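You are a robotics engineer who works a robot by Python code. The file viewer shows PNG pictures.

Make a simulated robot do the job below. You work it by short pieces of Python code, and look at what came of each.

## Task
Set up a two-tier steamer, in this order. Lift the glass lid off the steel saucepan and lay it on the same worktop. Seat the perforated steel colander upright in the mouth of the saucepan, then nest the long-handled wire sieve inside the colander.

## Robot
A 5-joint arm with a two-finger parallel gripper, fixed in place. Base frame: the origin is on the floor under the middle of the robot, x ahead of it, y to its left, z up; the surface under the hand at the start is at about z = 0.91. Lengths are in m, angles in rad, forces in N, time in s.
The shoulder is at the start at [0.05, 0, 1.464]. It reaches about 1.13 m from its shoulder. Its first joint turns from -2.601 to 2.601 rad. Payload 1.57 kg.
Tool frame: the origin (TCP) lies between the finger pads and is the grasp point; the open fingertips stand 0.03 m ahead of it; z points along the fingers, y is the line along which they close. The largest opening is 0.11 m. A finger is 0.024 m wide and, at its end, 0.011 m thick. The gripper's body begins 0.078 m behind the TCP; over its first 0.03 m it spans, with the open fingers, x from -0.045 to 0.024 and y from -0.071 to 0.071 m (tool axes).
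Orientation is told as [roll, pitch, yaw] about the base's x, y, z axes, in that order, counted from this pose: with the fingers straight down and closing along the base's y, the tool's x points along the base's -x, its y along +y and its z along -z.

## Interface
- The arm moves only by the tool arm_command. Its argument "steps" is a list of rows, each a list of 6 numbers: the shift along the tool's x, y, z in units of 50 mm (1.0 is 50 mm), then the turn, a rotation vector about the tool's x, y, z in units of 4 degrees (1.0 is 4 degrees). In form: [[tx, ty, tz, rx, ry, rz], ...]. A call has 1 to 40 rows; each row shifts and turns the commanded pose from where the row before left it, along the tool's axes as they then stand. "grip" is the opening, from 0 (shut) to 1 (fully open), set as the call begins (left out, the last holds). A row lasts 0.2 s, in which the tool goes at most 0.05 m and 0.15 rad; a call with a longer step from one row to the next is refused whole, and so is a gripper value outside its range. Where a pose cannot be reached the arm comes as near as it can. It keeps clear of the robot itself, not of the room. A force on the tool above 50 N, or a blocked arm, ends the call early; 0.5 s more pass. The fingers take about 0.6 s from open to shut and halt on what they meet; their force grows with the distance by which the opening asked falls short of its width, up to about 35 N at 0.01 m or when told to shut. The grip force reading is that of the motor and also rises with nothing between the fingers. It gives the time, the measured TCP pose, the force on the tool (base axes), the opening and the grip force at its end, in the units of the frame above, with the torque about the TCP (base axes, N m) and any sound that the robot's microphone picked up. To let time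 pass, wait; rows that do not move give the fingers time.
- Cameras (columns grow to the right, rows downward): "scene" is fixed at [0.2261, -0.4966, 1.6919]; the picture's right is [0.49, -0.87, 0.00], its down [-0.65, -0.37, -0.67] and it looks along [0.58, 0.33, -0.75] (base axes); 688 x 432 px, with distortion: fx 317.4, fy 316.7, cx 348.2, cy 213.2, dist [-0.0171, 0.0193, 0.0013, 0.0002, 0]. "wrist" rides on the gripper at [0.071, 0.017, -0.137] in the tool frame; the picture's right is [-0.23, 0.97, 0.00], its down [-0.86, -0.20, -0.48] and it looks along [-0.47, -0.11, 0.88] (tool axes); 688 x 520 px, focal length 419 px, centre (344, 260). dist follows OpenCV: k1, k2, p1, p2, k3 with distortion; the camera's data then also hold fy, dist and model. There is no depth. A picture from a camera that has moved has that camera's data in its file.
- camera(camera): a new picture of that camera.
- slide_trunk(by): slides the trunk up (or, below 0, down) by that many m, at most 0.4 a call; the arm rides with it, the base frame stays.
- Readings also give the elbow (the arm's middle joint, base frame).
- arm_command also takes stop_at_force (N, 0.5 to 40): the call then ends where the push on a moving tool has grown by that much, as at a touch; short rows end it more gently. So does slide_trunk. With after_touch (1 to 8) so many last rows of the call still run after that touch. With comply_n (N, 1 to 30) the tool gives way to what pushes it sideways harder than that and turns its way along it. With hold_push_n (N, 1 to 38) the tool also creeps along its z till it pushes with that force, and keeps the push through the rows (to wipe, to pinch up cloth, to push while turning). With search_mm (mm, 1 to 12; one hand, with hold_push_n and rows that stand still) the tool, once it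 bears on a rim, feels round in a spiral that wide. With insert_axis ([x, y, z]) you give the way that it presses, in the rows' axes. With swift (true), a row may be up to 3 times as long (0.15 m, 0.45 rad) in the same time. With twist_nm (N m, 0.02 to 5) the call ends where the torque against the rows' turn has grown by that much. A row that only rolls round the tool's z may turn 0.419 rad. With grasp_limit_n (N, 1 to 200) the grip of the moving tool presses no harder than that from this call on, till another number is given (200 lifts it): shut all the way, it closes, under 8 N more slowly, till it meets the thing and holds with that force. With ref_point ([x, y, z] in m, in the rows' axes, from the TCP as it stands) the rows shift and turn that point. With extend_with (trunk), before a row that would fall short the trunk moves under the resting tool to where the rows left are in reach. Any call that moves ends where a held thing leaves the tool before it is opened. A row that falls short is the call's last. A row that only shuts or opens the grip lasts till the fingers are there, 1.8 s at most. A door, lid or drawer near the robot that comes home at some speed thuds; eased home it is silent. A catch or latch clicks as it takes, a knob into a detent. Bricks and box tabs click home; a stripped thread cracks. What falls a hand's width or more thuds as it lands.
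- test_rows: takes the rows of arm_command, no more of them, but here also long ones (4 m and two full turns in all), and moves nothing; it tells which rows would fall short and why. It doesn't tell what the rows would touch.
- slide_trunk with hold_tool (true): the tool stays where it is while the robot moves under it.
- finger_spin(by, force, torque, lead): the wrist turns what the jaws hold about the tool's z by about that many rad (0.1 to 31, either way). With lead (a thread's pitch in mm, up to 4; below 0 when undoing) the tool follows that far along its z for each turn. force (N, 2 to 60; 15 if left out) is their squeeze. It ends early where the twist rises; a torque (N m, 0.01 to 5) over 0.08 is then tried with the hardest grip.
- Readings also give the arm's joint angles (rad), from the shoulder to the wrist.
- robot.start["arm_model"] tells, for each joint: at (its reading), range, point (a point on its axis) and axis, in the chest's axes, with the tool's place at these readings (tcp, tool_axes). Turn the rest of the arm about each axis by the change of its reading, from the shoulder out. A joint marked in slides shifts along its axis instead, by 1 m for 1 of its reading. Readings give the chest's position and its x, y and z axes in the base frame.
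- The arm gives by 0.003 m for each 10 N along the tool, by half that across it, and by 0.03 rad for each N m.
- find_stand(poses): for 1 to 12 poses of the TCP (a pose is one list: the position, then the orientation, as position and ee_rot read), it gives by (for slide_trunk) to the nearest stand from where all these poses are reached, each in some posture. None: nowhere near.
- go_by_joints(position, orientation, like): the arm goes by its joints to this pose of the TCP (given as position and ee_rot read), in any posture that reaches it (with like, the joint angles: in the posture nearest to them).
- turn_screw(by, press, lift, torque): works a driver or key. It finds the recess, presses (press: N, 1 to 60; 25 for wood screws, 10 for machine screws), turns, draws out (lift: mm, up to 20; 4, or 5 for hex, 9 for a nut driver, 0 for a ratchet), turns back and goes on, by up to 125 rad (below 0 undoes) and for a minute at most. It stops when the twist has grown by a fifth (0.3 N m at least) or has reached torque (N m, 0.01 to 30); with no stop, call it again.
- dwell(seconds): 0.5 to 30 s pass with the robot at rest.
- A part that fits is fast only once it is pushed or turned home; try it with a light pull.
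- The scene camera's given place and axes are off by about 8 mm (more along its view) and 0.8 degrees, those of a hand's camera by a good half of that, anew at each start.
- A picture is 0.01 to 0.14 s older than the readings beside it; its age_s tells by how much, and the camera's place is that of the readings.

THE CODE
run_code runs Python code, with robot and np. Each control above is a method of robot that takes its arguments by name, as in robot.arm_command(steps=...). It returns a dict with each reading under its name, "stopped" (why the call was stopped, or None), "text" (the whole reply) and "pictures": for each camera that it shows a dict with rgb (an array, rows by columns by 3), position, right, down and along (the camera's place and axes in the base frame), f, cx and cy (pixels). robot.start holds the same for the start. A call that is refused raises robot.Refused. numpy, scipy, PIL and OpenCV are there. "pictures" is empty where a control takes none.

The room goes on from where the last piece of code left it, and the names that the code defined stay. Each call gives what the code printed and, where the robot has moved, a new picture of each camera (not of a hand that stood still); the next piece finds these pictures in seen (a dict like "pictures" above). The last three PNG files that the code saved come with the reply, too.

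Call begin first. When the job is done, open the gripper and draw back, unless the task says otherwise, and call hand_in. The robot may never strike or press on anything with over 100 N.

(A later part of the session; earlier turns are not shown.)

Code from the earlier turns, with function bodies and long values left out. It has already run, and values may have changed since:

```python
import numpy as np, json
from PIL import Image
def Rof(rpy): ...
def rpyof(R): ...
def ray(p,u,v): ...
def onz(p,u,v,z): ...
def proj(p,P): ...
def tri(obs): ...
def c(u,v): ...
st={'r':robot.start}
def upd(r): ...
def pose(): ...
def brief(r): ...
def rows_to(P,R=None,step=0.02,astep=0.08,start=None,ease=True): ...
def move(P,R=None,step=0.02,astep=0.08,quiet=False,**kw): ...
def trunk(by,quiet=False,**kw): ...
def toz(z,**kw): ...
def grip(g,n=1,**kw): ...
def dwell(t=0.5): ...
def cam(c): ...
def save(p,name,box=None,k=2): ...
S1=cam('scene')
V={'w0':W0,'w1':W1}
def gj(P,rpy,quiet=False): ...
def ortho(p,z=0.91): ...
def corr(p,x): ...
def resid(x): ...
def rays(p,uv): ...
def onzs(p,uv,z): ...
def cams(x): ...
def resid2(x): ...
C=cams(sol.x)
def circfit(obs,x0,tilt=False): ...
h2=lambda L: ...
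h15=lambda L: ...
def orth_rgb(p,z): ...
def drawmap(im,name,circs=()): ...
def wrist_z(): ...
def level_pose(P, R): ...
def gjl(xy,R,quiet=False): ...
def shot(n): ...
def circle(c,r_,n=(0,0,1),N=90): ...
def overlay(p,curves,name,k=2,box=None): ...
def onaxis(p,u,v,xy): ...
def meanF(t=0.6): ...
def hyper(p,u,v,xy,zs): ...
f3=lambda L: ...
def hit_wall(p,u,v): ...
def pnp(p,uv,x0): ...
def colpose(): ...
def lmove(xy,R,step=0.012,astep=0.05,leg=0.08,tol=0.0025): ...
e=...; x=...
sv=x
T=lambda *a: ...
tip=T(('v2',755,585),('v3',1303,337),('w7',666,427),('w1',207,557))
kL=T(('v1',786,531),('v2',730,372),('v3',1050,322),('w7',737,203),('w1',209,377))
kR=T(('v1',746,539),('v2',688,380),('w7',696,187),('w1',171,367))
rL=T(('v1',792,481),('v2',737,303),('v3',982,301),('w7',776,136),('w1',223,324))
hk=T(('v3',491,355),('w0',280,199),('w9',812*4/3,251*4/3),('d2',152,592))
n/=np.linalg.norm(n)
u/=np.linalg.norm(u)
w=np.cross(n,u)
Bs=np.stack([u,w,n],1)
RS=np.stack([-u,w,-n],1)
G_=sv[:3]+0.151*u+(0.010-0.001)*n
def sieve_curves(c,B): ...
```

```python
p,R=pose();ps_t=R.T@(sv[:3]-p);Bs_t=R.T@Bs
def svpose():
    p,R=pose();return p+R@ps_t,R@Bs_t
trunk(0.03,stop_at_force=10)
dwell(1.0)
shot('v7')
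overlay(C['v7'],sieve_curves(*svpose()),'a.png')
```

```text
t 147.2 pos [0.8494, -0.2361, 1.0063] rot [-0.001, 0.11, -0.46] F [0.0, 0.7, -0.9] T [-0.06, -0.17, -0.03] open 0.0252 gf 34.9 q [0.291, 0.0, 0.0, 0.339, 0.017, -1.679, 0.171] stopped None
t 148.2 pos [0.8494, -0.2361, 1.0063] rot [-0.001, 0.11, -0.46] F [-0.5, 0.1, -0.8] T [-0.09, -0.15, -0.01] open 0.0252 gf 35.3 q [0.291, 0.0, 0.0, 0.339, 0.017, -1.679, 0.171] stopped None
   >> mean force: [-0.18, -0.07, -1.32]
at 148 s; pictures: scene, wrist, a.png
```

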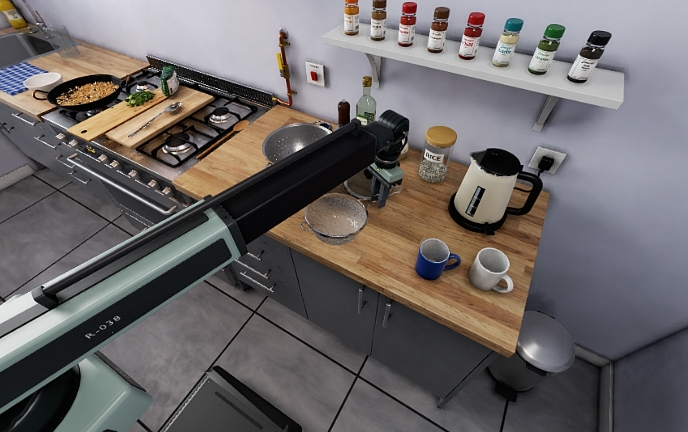

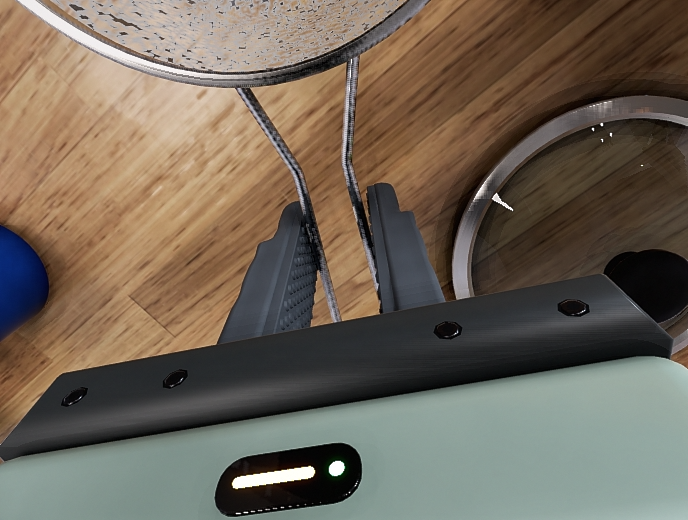

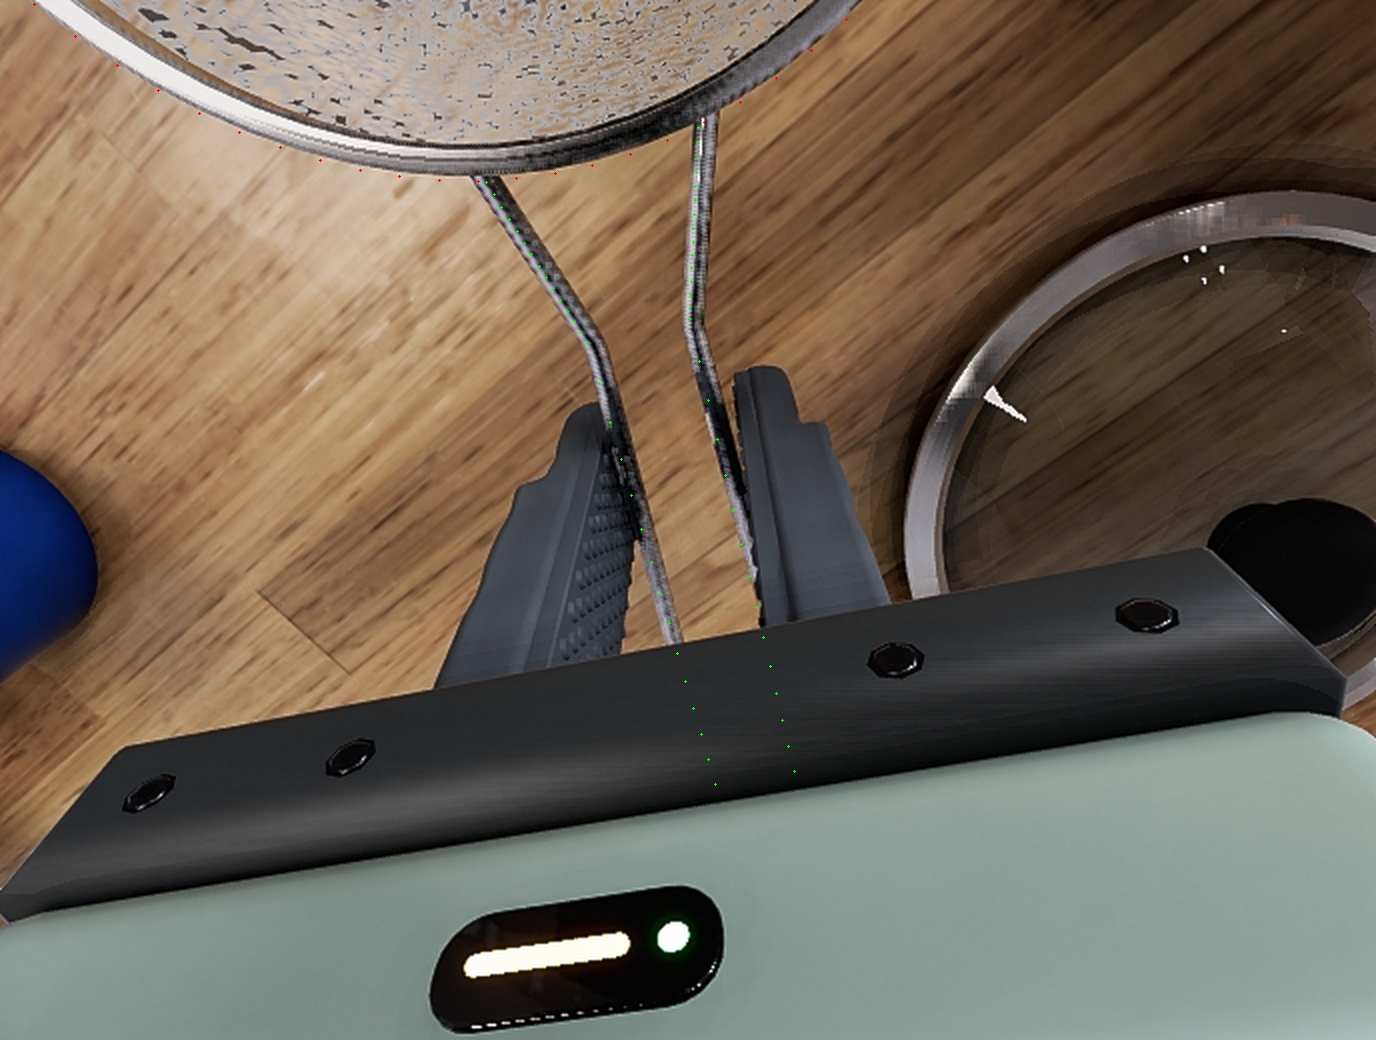

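```python
toz(1.21)
yaw=-1.4
un=np.array([np.cos(yaw),np.sin(yaw),0]);Bn=np.stack([un,np.cross([0,0,1],un),[0,0,1]],1)
RN=Bn@Bs_t.T
colc=np.array([0.8668,0.0618,1.0745])
tg=(colc-0.011*un-RN@ps_t);print(tg,rpyof(RN))
lmove(tg[:2],RN)
print(svpose())
shot('v8')
overlay(C['v8'],sieve_curves(*svpose())+[circle(colc,0.119)],'a.png')
```

```text
t 151.1 pos [0.8497, -0.2367, 1.2102] rot [-0.001, 0.11, -0.46] F [-1.0, -0.1, -1.6] T [-0.09, -0.14, 0.0] open 0.0252 gf 34.8 q [0.291, 0.0, 0.0, 0.339, 0.017, -1.679, 0.169] stopped None
[ 0.8912 -0.0758  1.0839] [ 0.0019 -0.0005 -1.3981]
t 158.6 pos [0.8908, -0.0753, 1.2083] rot [-0.002, 0.002, -1.407] F [-0.7, -0.1, -1.3] T [-0.16, -0.03, -0.01] open 0.0252 gf 35.1 q [0.089, 0.0, 0.0, 0.325, 0.0, -1.574, 1.318] stopped None
   >> joints allow a turn about the tool's z of: [1.571, -4.189]
(array([0.8658, 0.0734, 1.1993]), array([[ 0.1611,  0.9869,  0.0042],
       [-0.9869,  0.1612, -0.0018],
       [-0.0025, -0.0039,  1.    ]]))
at 159 s; pictures: scene, wrist, a.png
```

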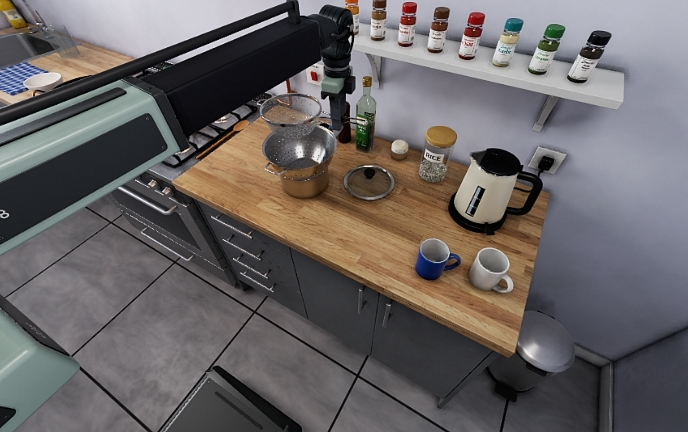

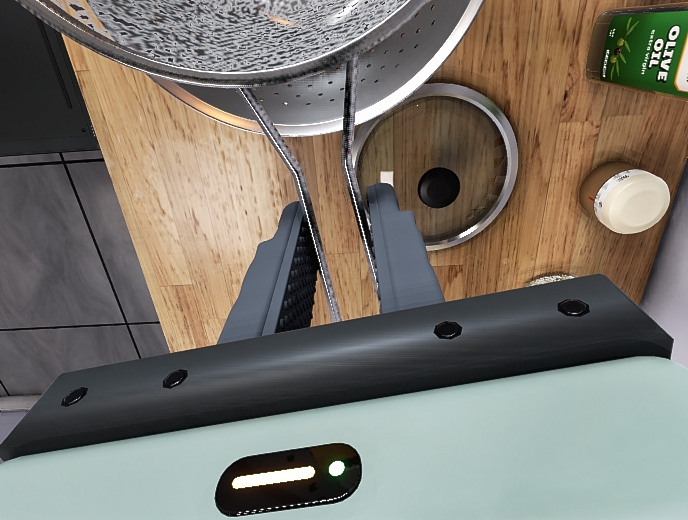

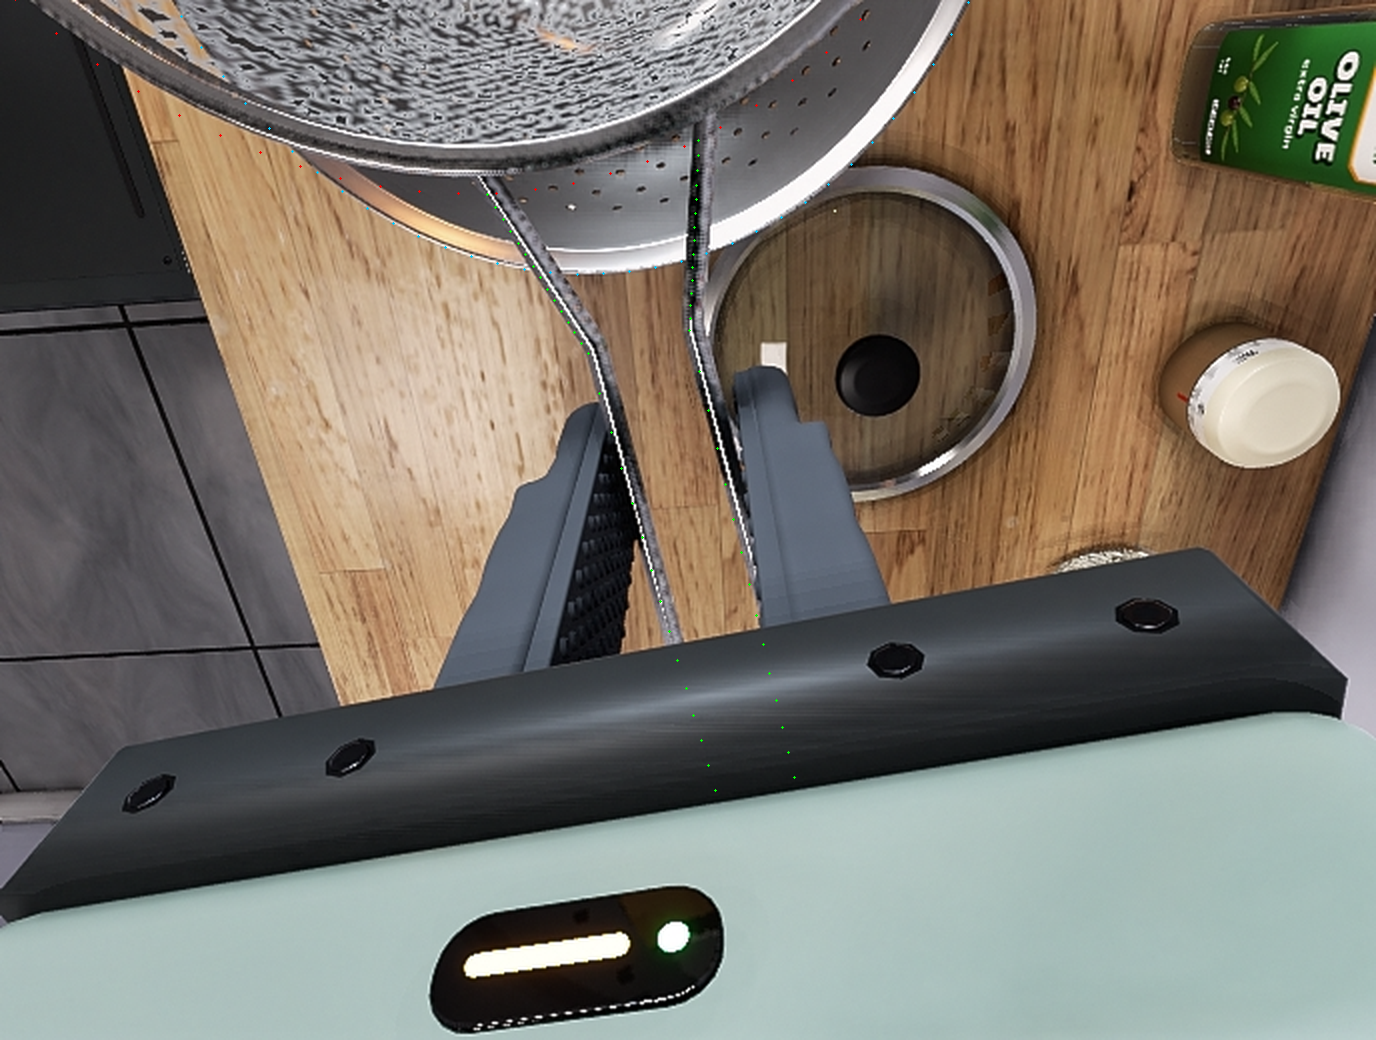

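```python
toz(1.14)
toz(1.098,stop_at_force=2)
print(meanF(1.0),st['r']['ft_torque'],svpose()[0])
shot('v9');Sx=cam('scene')
overlay(C['v9'],sieve_curves(*svpose())+[circle(colc,0.119)],'a.png')
save(Sx,'b.png',(230,80,400,210),6)
```

```text
t 159.9 pos [0.8907, -0.0756, 1.1398] rot [-0.002, 0.0, -1.407] F [0.4, 0.4, -1.8] T [-0.13, -0.04, 0.03] open 0.0252 gf 34.3 q [0.089, 0.0, 0.0, 0.325, -0.002, -1.573, 1.318] stopped None
t 163.3 pos [0.89, -0.0754, 1.0987] rot [-0.002, 0.002, -1.407] F [0.1, 0.4, -0.7] T [-0.16, -0.02, 0.01] open 0.0252 gf 34.4 q [0.089, 0.0, 0.0, 0.325, 0.0, -1.573, 1.318] stopped None
[ 0.29 -0.08 -1.58] [-0.14, -0.05, 0.03] [0.8653 0.0731 1.0896]
at 164 s; pictures: scene, wrist, a.png, b.png
```

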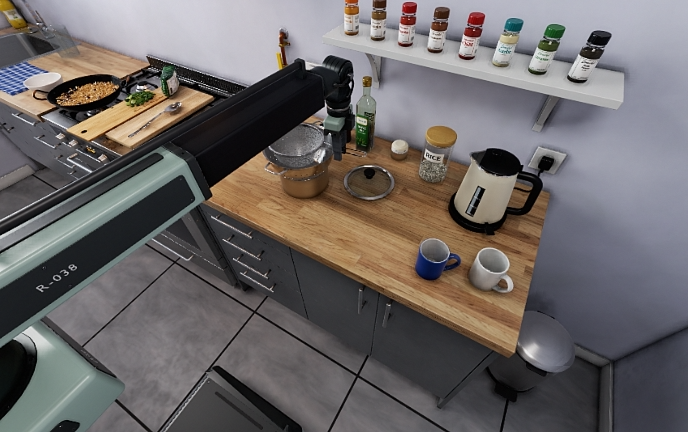

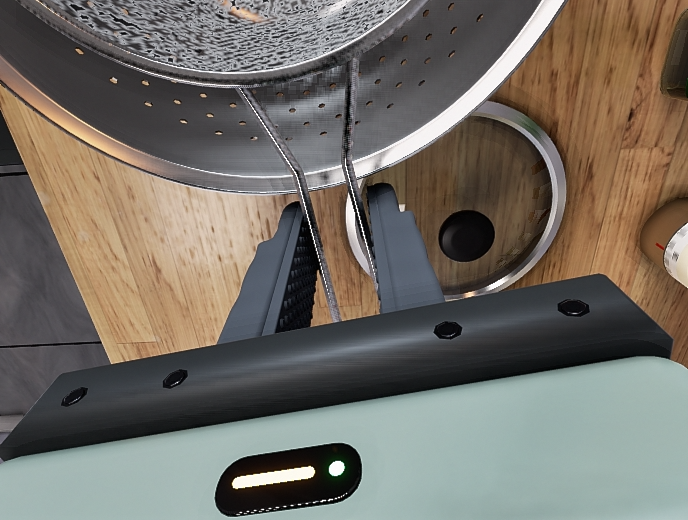

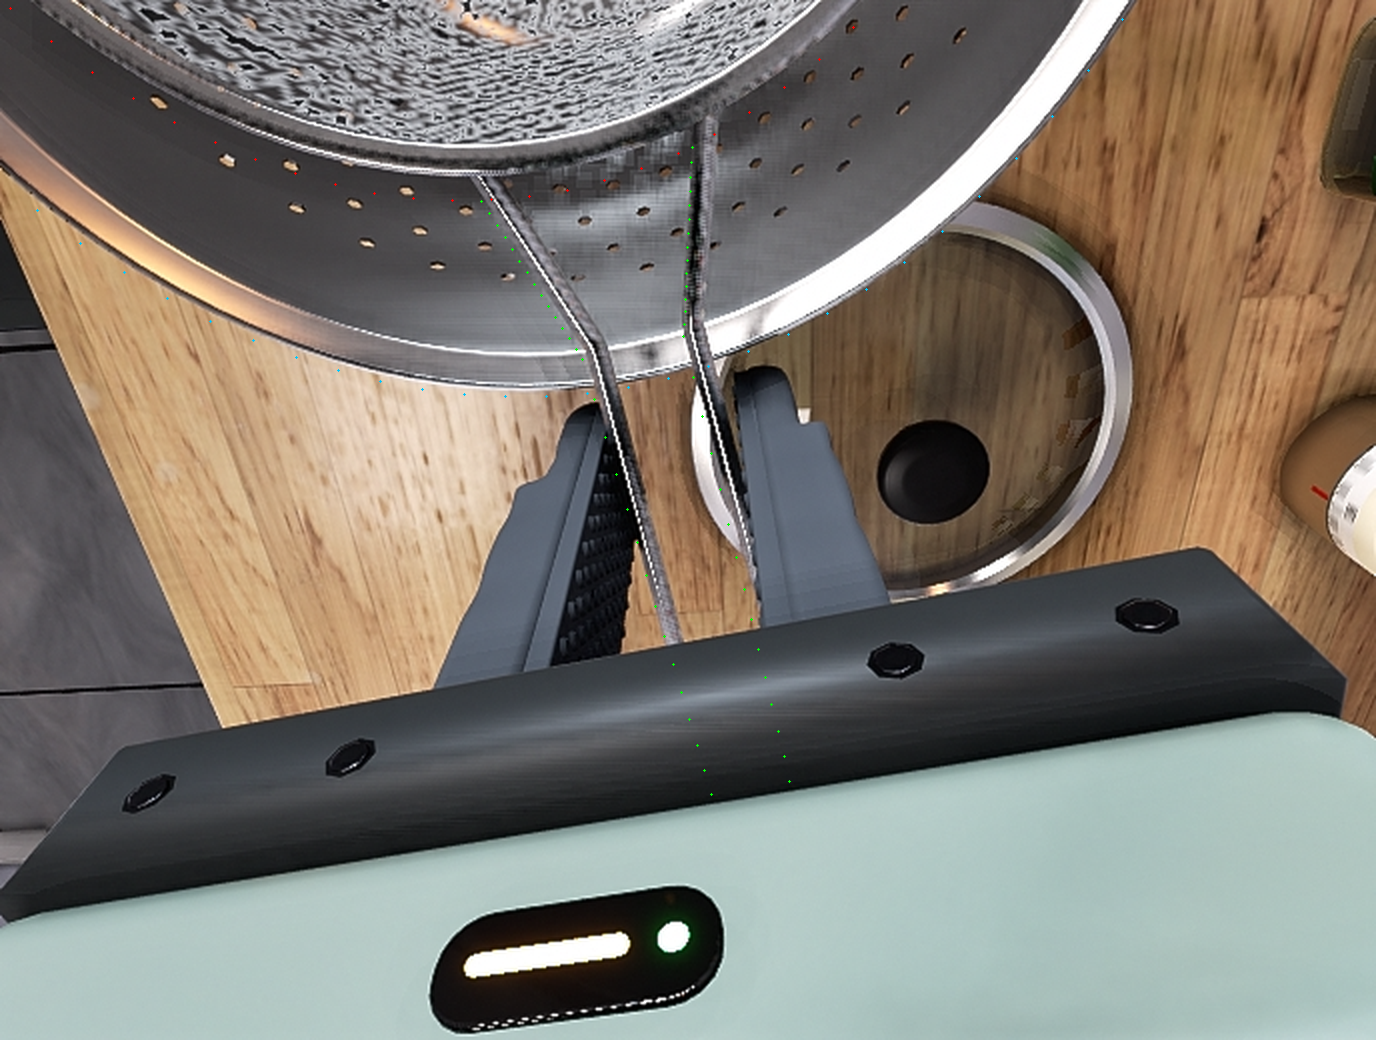

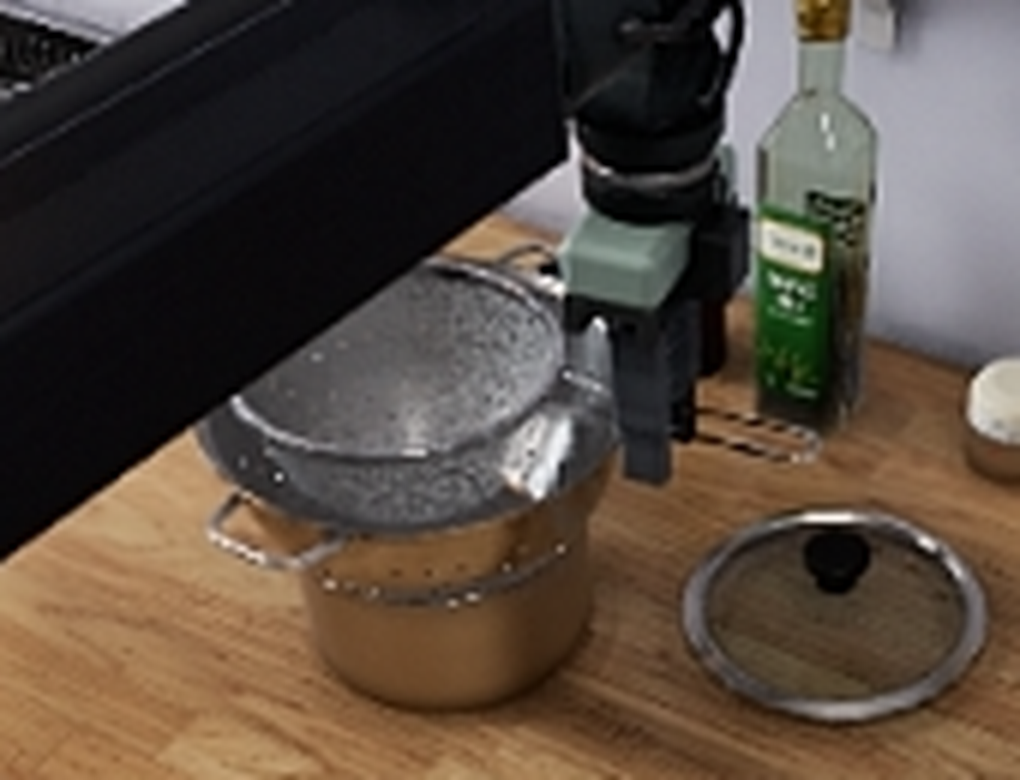

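```python
trunk(-0.005,quiet=True)
for i in range(12):
    F=meanF(0.8);print(pose()[0],F,st['r']['ft_torque'],st['r']['ee_rot'])
    if F[2]>-0.5: break
    trunk(-0.0012,quiet=True)
shot('v10');Sx=cam('scene')
save(Sx,'b.png',(230,80,400,210),6)
```

```text
[ 0.8911 -0.0749  1.0923] [ 0.09  0.01 -1.63] [-0.15, -0.04, 0.0] [-0.002, 0.002, -1.407]
[ 0.8917 -0.0742  1.0905] [-0.05  0.02 -1.33] [-0.18, -0.04, 0.02] [-0.002, 0.002, -1.407]
[ 0.8915 -0.0748  1.0896] [ 0.32  0.09 -1.55] [-0.17, -0.06, 0.02] [-0.002, 0.002, -1.407]
[ 0.8918 -0.0749  1.0896] [-0.2   0.04 -1.55] [-0.17, -0.03, 0.01] [-0.002, 0.002, -1.407]
[ 0.8918 -0.074   1.0889] [-0.18 -0.09 -1.04] [-0.11, -0.03, -0.03] [-0.002, 0.002, -1.407]
[ 0.8908 -0.0748  1.0884] [ 0.46 -0.26 -1.32] [-0.15, -0.06, 0.02] [-0.002, 0.002, -1.407]
[ 0.8894 -0.0756  1.0858] [0.05 0.4  0.34] [0.05, -0.03, 0.0] [-0.002, 0.007, -1.406]
at 174 s; pictures: scene, wrist, b.png
```

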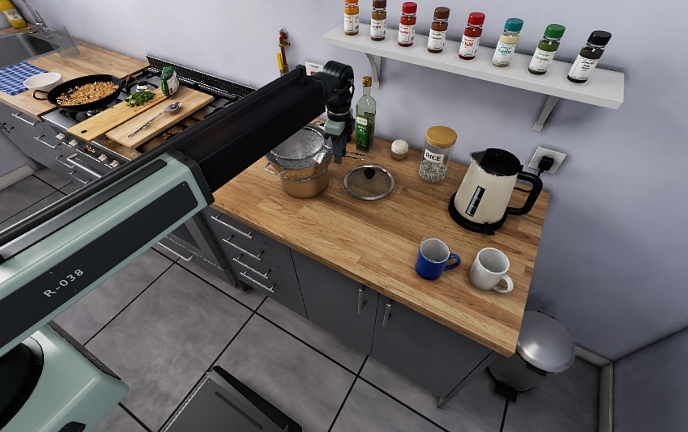

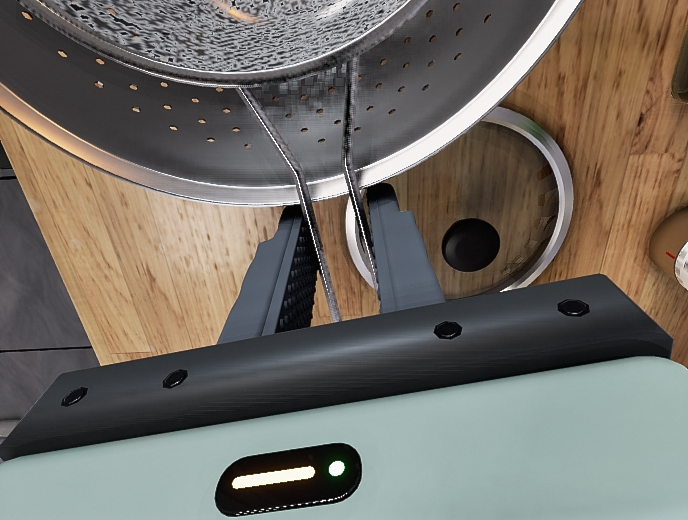

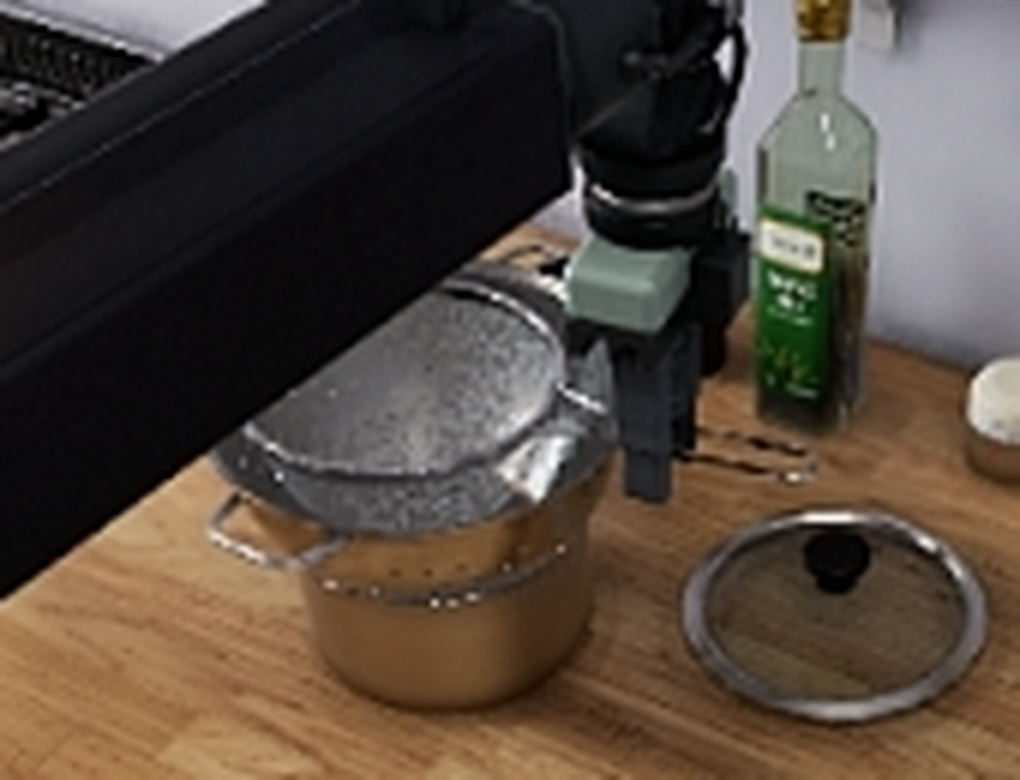

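```python
grip(0.29,n=3)
dwell(1.0);shot('v11')
grip(0.5,n=2)
trunk(0.04,stop_at_force=2)
toz(1.225)
gjl([0.85,0.04],Rof([0,0,0]));grip(1.0);shot('e1')
gjl([0.86,0.06],Rof([0,0,-1.4]));shot('e2')
save(C['v11'],'a.png',k=1.5);save(C['e1'],'b.png');save(C['e2'],'c.png')
```

```text
t 175.8 pos [0.8898, -0.0745, 1.0855] rot [0.002, -0.002, -1.405] F [-0.3, 0.2, 0.8] T [0.01, 0.01, -0.01] open 0.0323 gf 0.0 q [0.089, 0.0, 0.0, 0.323, -0.002, -1.569, 1.318] stopped None
   >> mean force: [0.08, 0.01, 0.28]
   >> joints allow a turn about the tool's z of: [1.571, -4.189]
t 176.8 pos [0.8898, -0.0745, 1.0855] rot [0.002, -0.002, -1.405] F [0.9, -0.1, 0.3] T [-0.02, 0.0, 0.04] open 0.0323 gf 0.0 q [0.089, 0.0, 0.0, 0.323, 0.0, -1.569, 1.318] stopped None
   >> mean force: [0.05, 0.14, -0.05]
t 177.8 pos [0.8899, -0.0745, 1.0855] rot [0.002, -0.002, -1.405] F [-0.7, 0.2, -0.2] T [0.01, -0.02, 0.02] open 0.0554 gf 0.1 q [0.089, 0.0, 0.0, 0.323, 0.0, -1.569, 1.318] stopped None
   >> mean force: [-0.27, 0.06, -0.11]
   >> joints allow a turn about the tool's z of: [1.571, -4.189]
t 181.1 pos [0.8895, -0.0741, 1.1259] rot [0.002, -0.002, -1.405] F [-0.1, 0.1, -0.2] T [-0.01, -0.03, -0.01] open 0.0554 gf 0.1 q [0.089, 0.0, 0.0, 0.323, 0.0, -1.569, 1.318] stopped None
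t 182.8 pos [0.8909, -0.0746, 1.2244] rot [0.002, -0.002, -1.405] F [-0.4, -0.8, 0.8] T [-0.04, 0.02, -0.01] open 0.0554 gf 0.0 q [0.089, 0.0, 0.0, 0.323, 0.0, -1.569, 1.318] stopped None
t 184.8 pos [0.8497, 0.04, 1.2248] rot [-0.004, -0.001, -0.002] F [0.1, 0.8, 0.7] T [0.03, -0.05, -0.03] open 0.0554 gf 0.1 q [-0.051, 0.0, 0.0, 0.281, -0.003, -1.569, 0.052] stopped None
t 185.9 pos [0.85, 0.0402, 1.2248] rot [-0.004, 0.001, -0.002] F [0.4, 0.1, 1.0] T [0.03, -0.02, -0.03] open 0.1101 gf 0.1 q [-0.051, 0.0, 0.0, 0.281, -0.003, -1.571, 0.052] stopped None
   >> mean force: [0.26, -0.17, 0.16]
   >> joints allow a turn about the tool's z of: [2.967, -2.967]
t 187.8 pos [0.8593, 0.0605, 1.2256] rot [-0.002, -0.003, -1.398] F [-0.2, -0.9, 0.2] T [-0.01, 0.03, 0.03] open 0.1101 gf 0.0 q [-0.075, 0.0, 0.0, 0.291, -0.003, -1.573, 1.473] stopped None
at 188 s; pictures: scene, wrist, a.png, b.png, c.png
```

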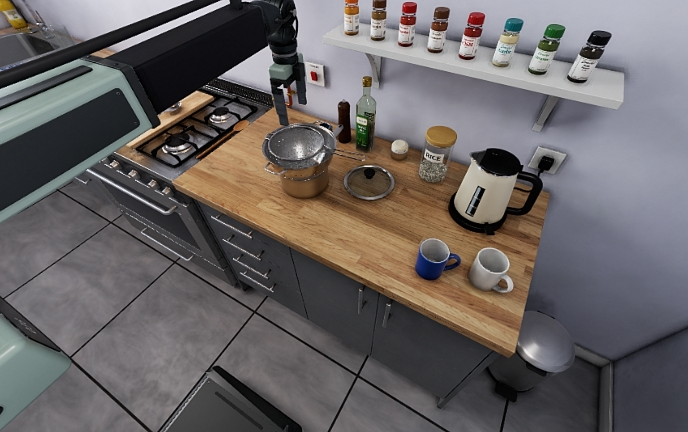

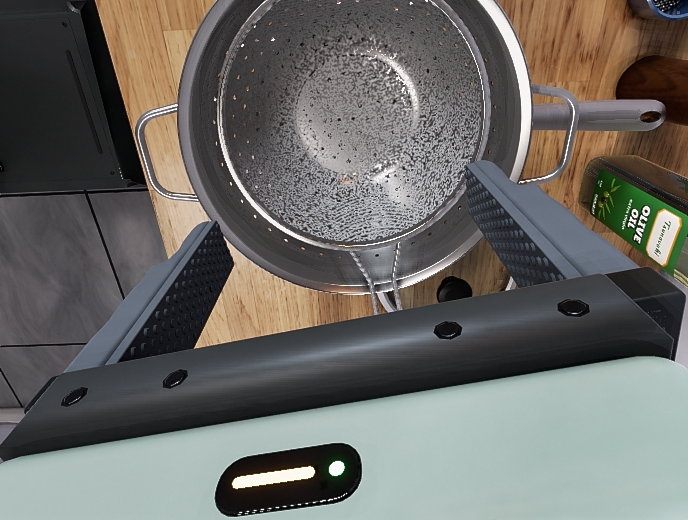

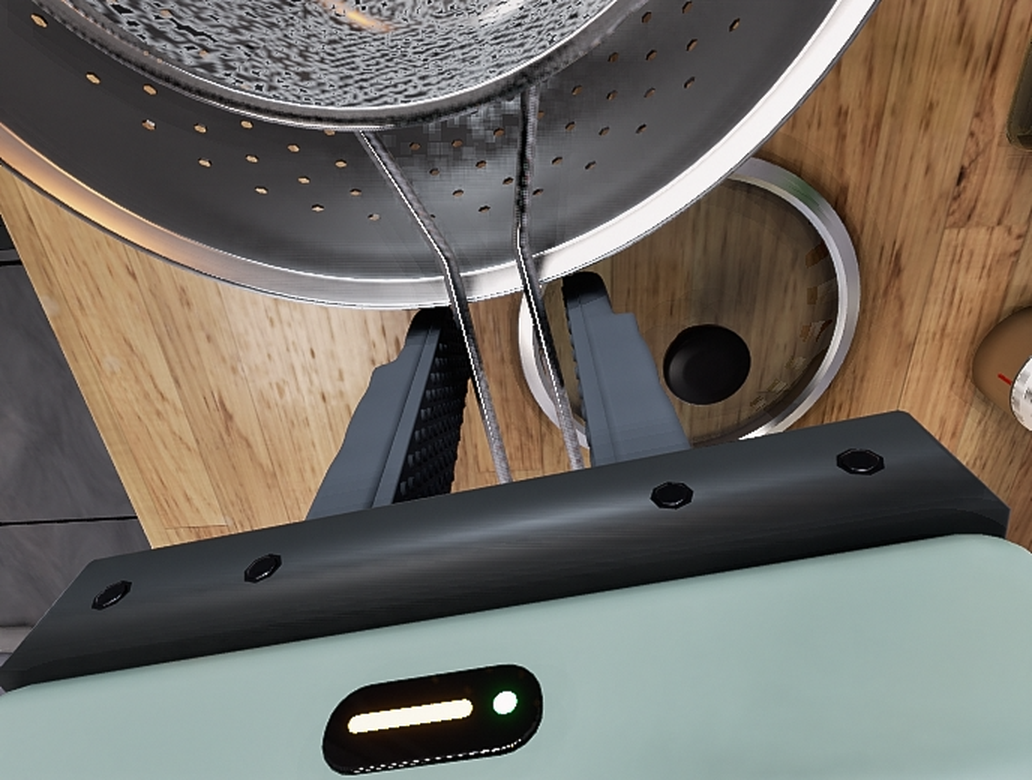

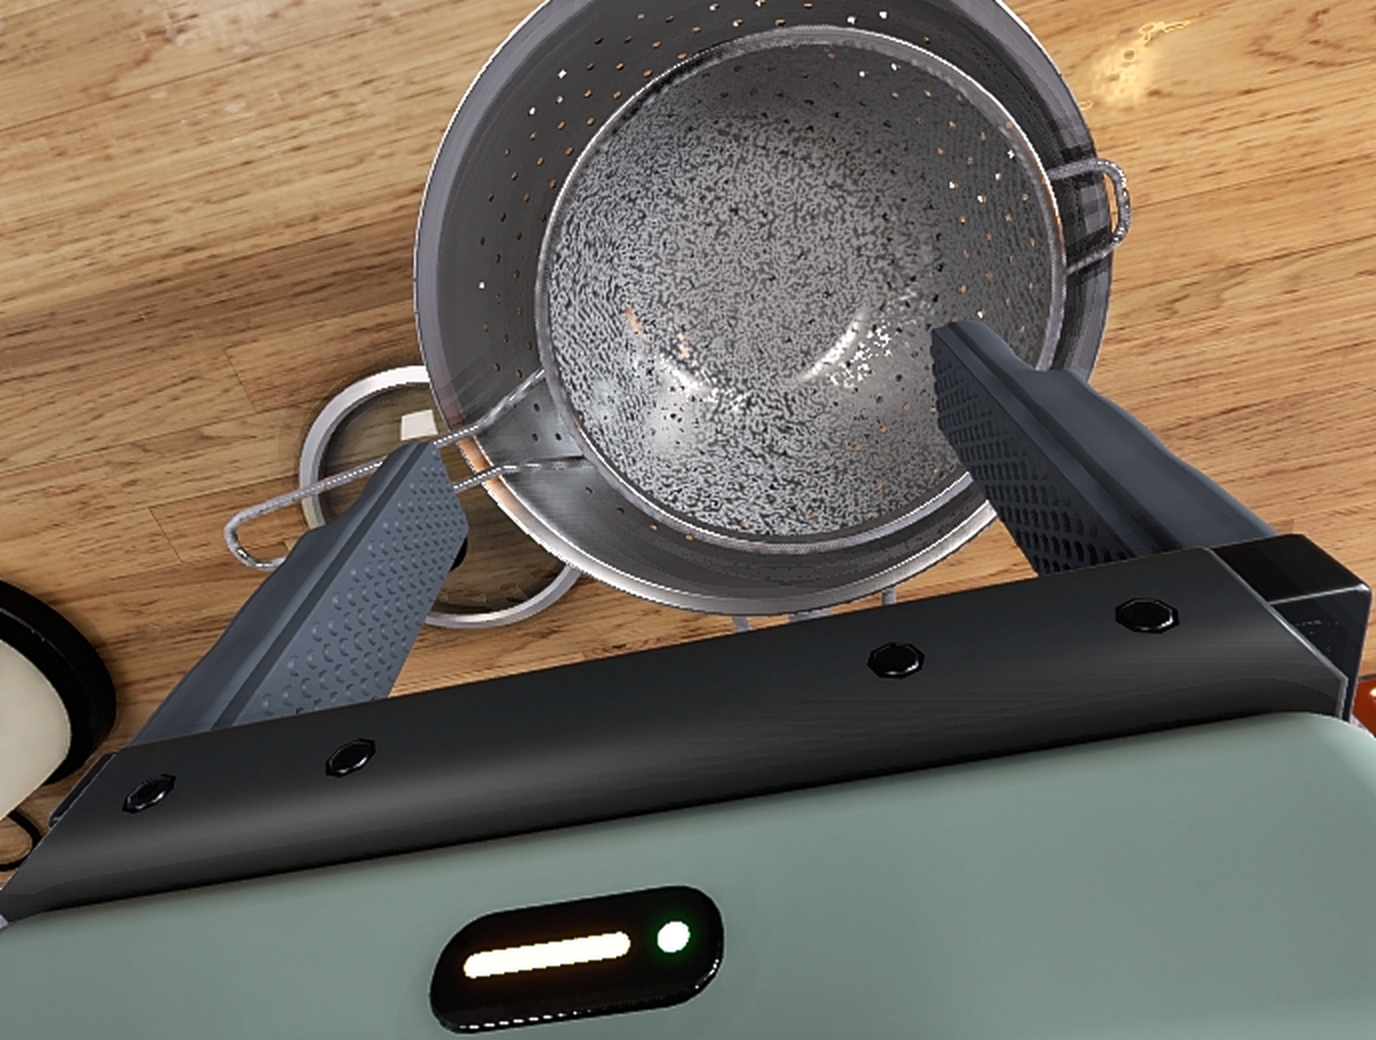

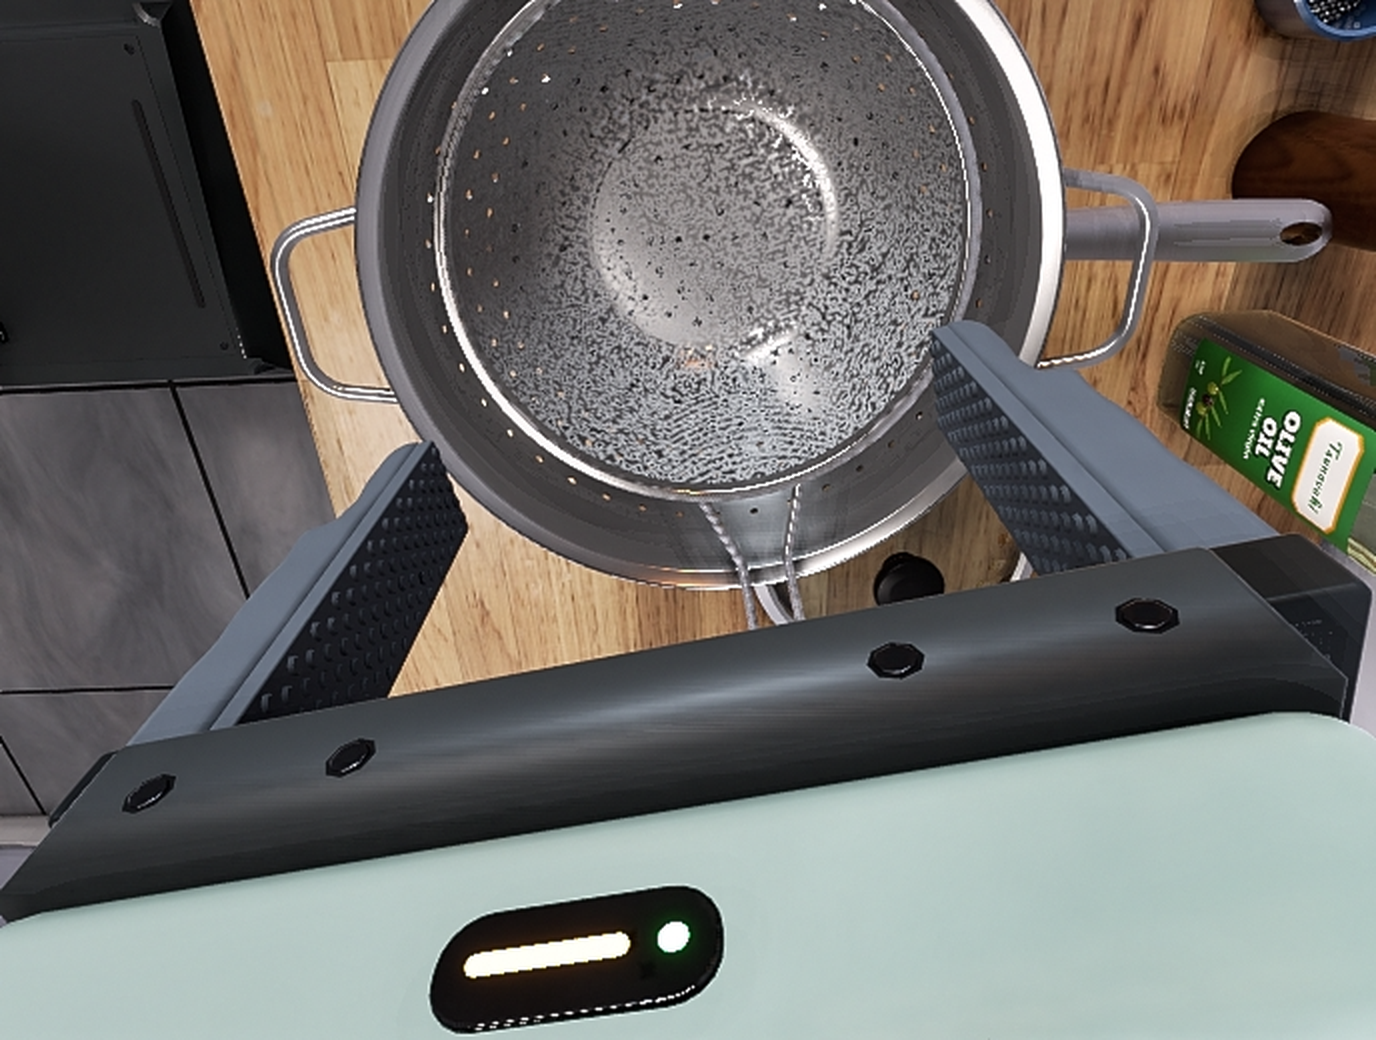

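```python
print('sieve',circfit([(C['e1'],h2([(534,290),(820,27),(1067,265),(775,555),(620,110),(990,100),(630,510)])),(C['e2'],h2([(434,220),(720,506),(984,220),(510,422),(900,430),(515,20)]))],[0.865,0.07,1.078,0.09],tilt=True))
print('colander',circfit([(C['e1'],h2([(414,280),(755,615),(1112,270),(545,3),(1000,3),(500,510),(940,558)])),(C['e2'],h2([(355,230),(720,591),(1067,215),(430,3),(990,3),(500,520),(930,520)]))],[0.865,0.06,1.075,0.119],tilt=True))
gjl([0.62,0.06],Rof([0,0,0]))
gjl([0.70,0.05],Rof([0,-0.55,0]))
toz(1.2)
shot('f1')
Sf0=cam('scene')
dwell(8)
shot('f2');Sf=cam('scene')
save(C['f2'],'a.png')
Image.fromarray(V['f2']['rgb'][::-1,::-1]).resize((1376,1040),Image.LANCZOS).save('a.png')
toz(1.25)
gjl([0.60,0.20],Rof([0,0,0]))
Sf=cam('scene')
o=Image.new('RGB',(1290,1560))
for i,x in enumerate((S1,Sf)): o.paste(Image.fromarray(x['rgb']).crop((160,50,590,310)).resize((1290,780),Image.LANCZOS),(0,780*i))
o.save('b.png')
```

```text
sieve (array([0.868 , 0.0753, 1.0765, 0.0913, 0.0415, 0.0309]), np.float64(0.000880891938272958))
colander (array([ 0.8665,  0.0636,  1.0715,  0.1205, -0.002 ,  0.0418]), np.float64(0.0012050187430904153))
t 189.9 pos [0.6203, 0.0598, 1.2241] rot [0.003, -0.006, 0.003] F [-0.4, 0.2, -0.3] T [-0.01, 0.0, 0.02] open 0.1101 gf 0.0 q [-0.105, 0.0, 0.0, 0.052, 0.002, -1.566, 0.101] stopped None
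t 191.2 pos [0.6999, 0.0501, 1.2595] rot [0.002, -0.543, -0.001] F [-0.9, 0.5, 0.6] T [0.01, -0.01, -0.01] open 0.1101 gf 0.1 q [-0.094, 0.0, 0.0, 0.01, -0.056, -1.031, 0.11] stopped None
t 192.5 pos [0.6994, 0.0489, 1.2009] rot [0.0, -0.545, 0.0] F [-0.7, 0.3, -0.4] T [0.0, 0.02, 0.02] open 0.1101 gf 0.1 q [-0.094, 0.0, 0.0, 0.009, -0.056, -1.028, 0.11] stopped None
t 200.5 pos [0.6994, 0.0489, 1.2009] rot [0.001, -0.545, 0.0] F [-0.1, -0.4, 0.4] T [0.0, 0.02, 0.03] open 0.1101 gf 0.0 q [-0.094, 0.0, 0.0, 0.009, -0.056, -1.028, 0.11] stopped None
   >> mean force: [0.02, -0.03, -0.05]
t 201.7 pos [0.6996, 0.0514, 1.2484] rot [0.0, -0.545, 0.001] F [0.2, -0.1, 0.7] T [0.0, 0.01, 0.0] open 0.1101 gf 0.1 q [-0.094, 0.0, 0.0, 0.009, -0.056, -1.028, 0.11] stopped None
t 202.9 pos [0.5996, 0.1995, 1.2154] rot [-0.003, -0.003, -0.005] F [0.0, 0.1, 0.0] T [-0.02, -0.01, 0.01] open 0.1101 gf 0.2 q [-0.351, 0.0, 0.0, 0.065, -0.003, -1.567, 0.354] stopped None
at 203 s; pictures: scene, wrist, a.png, b.png
```

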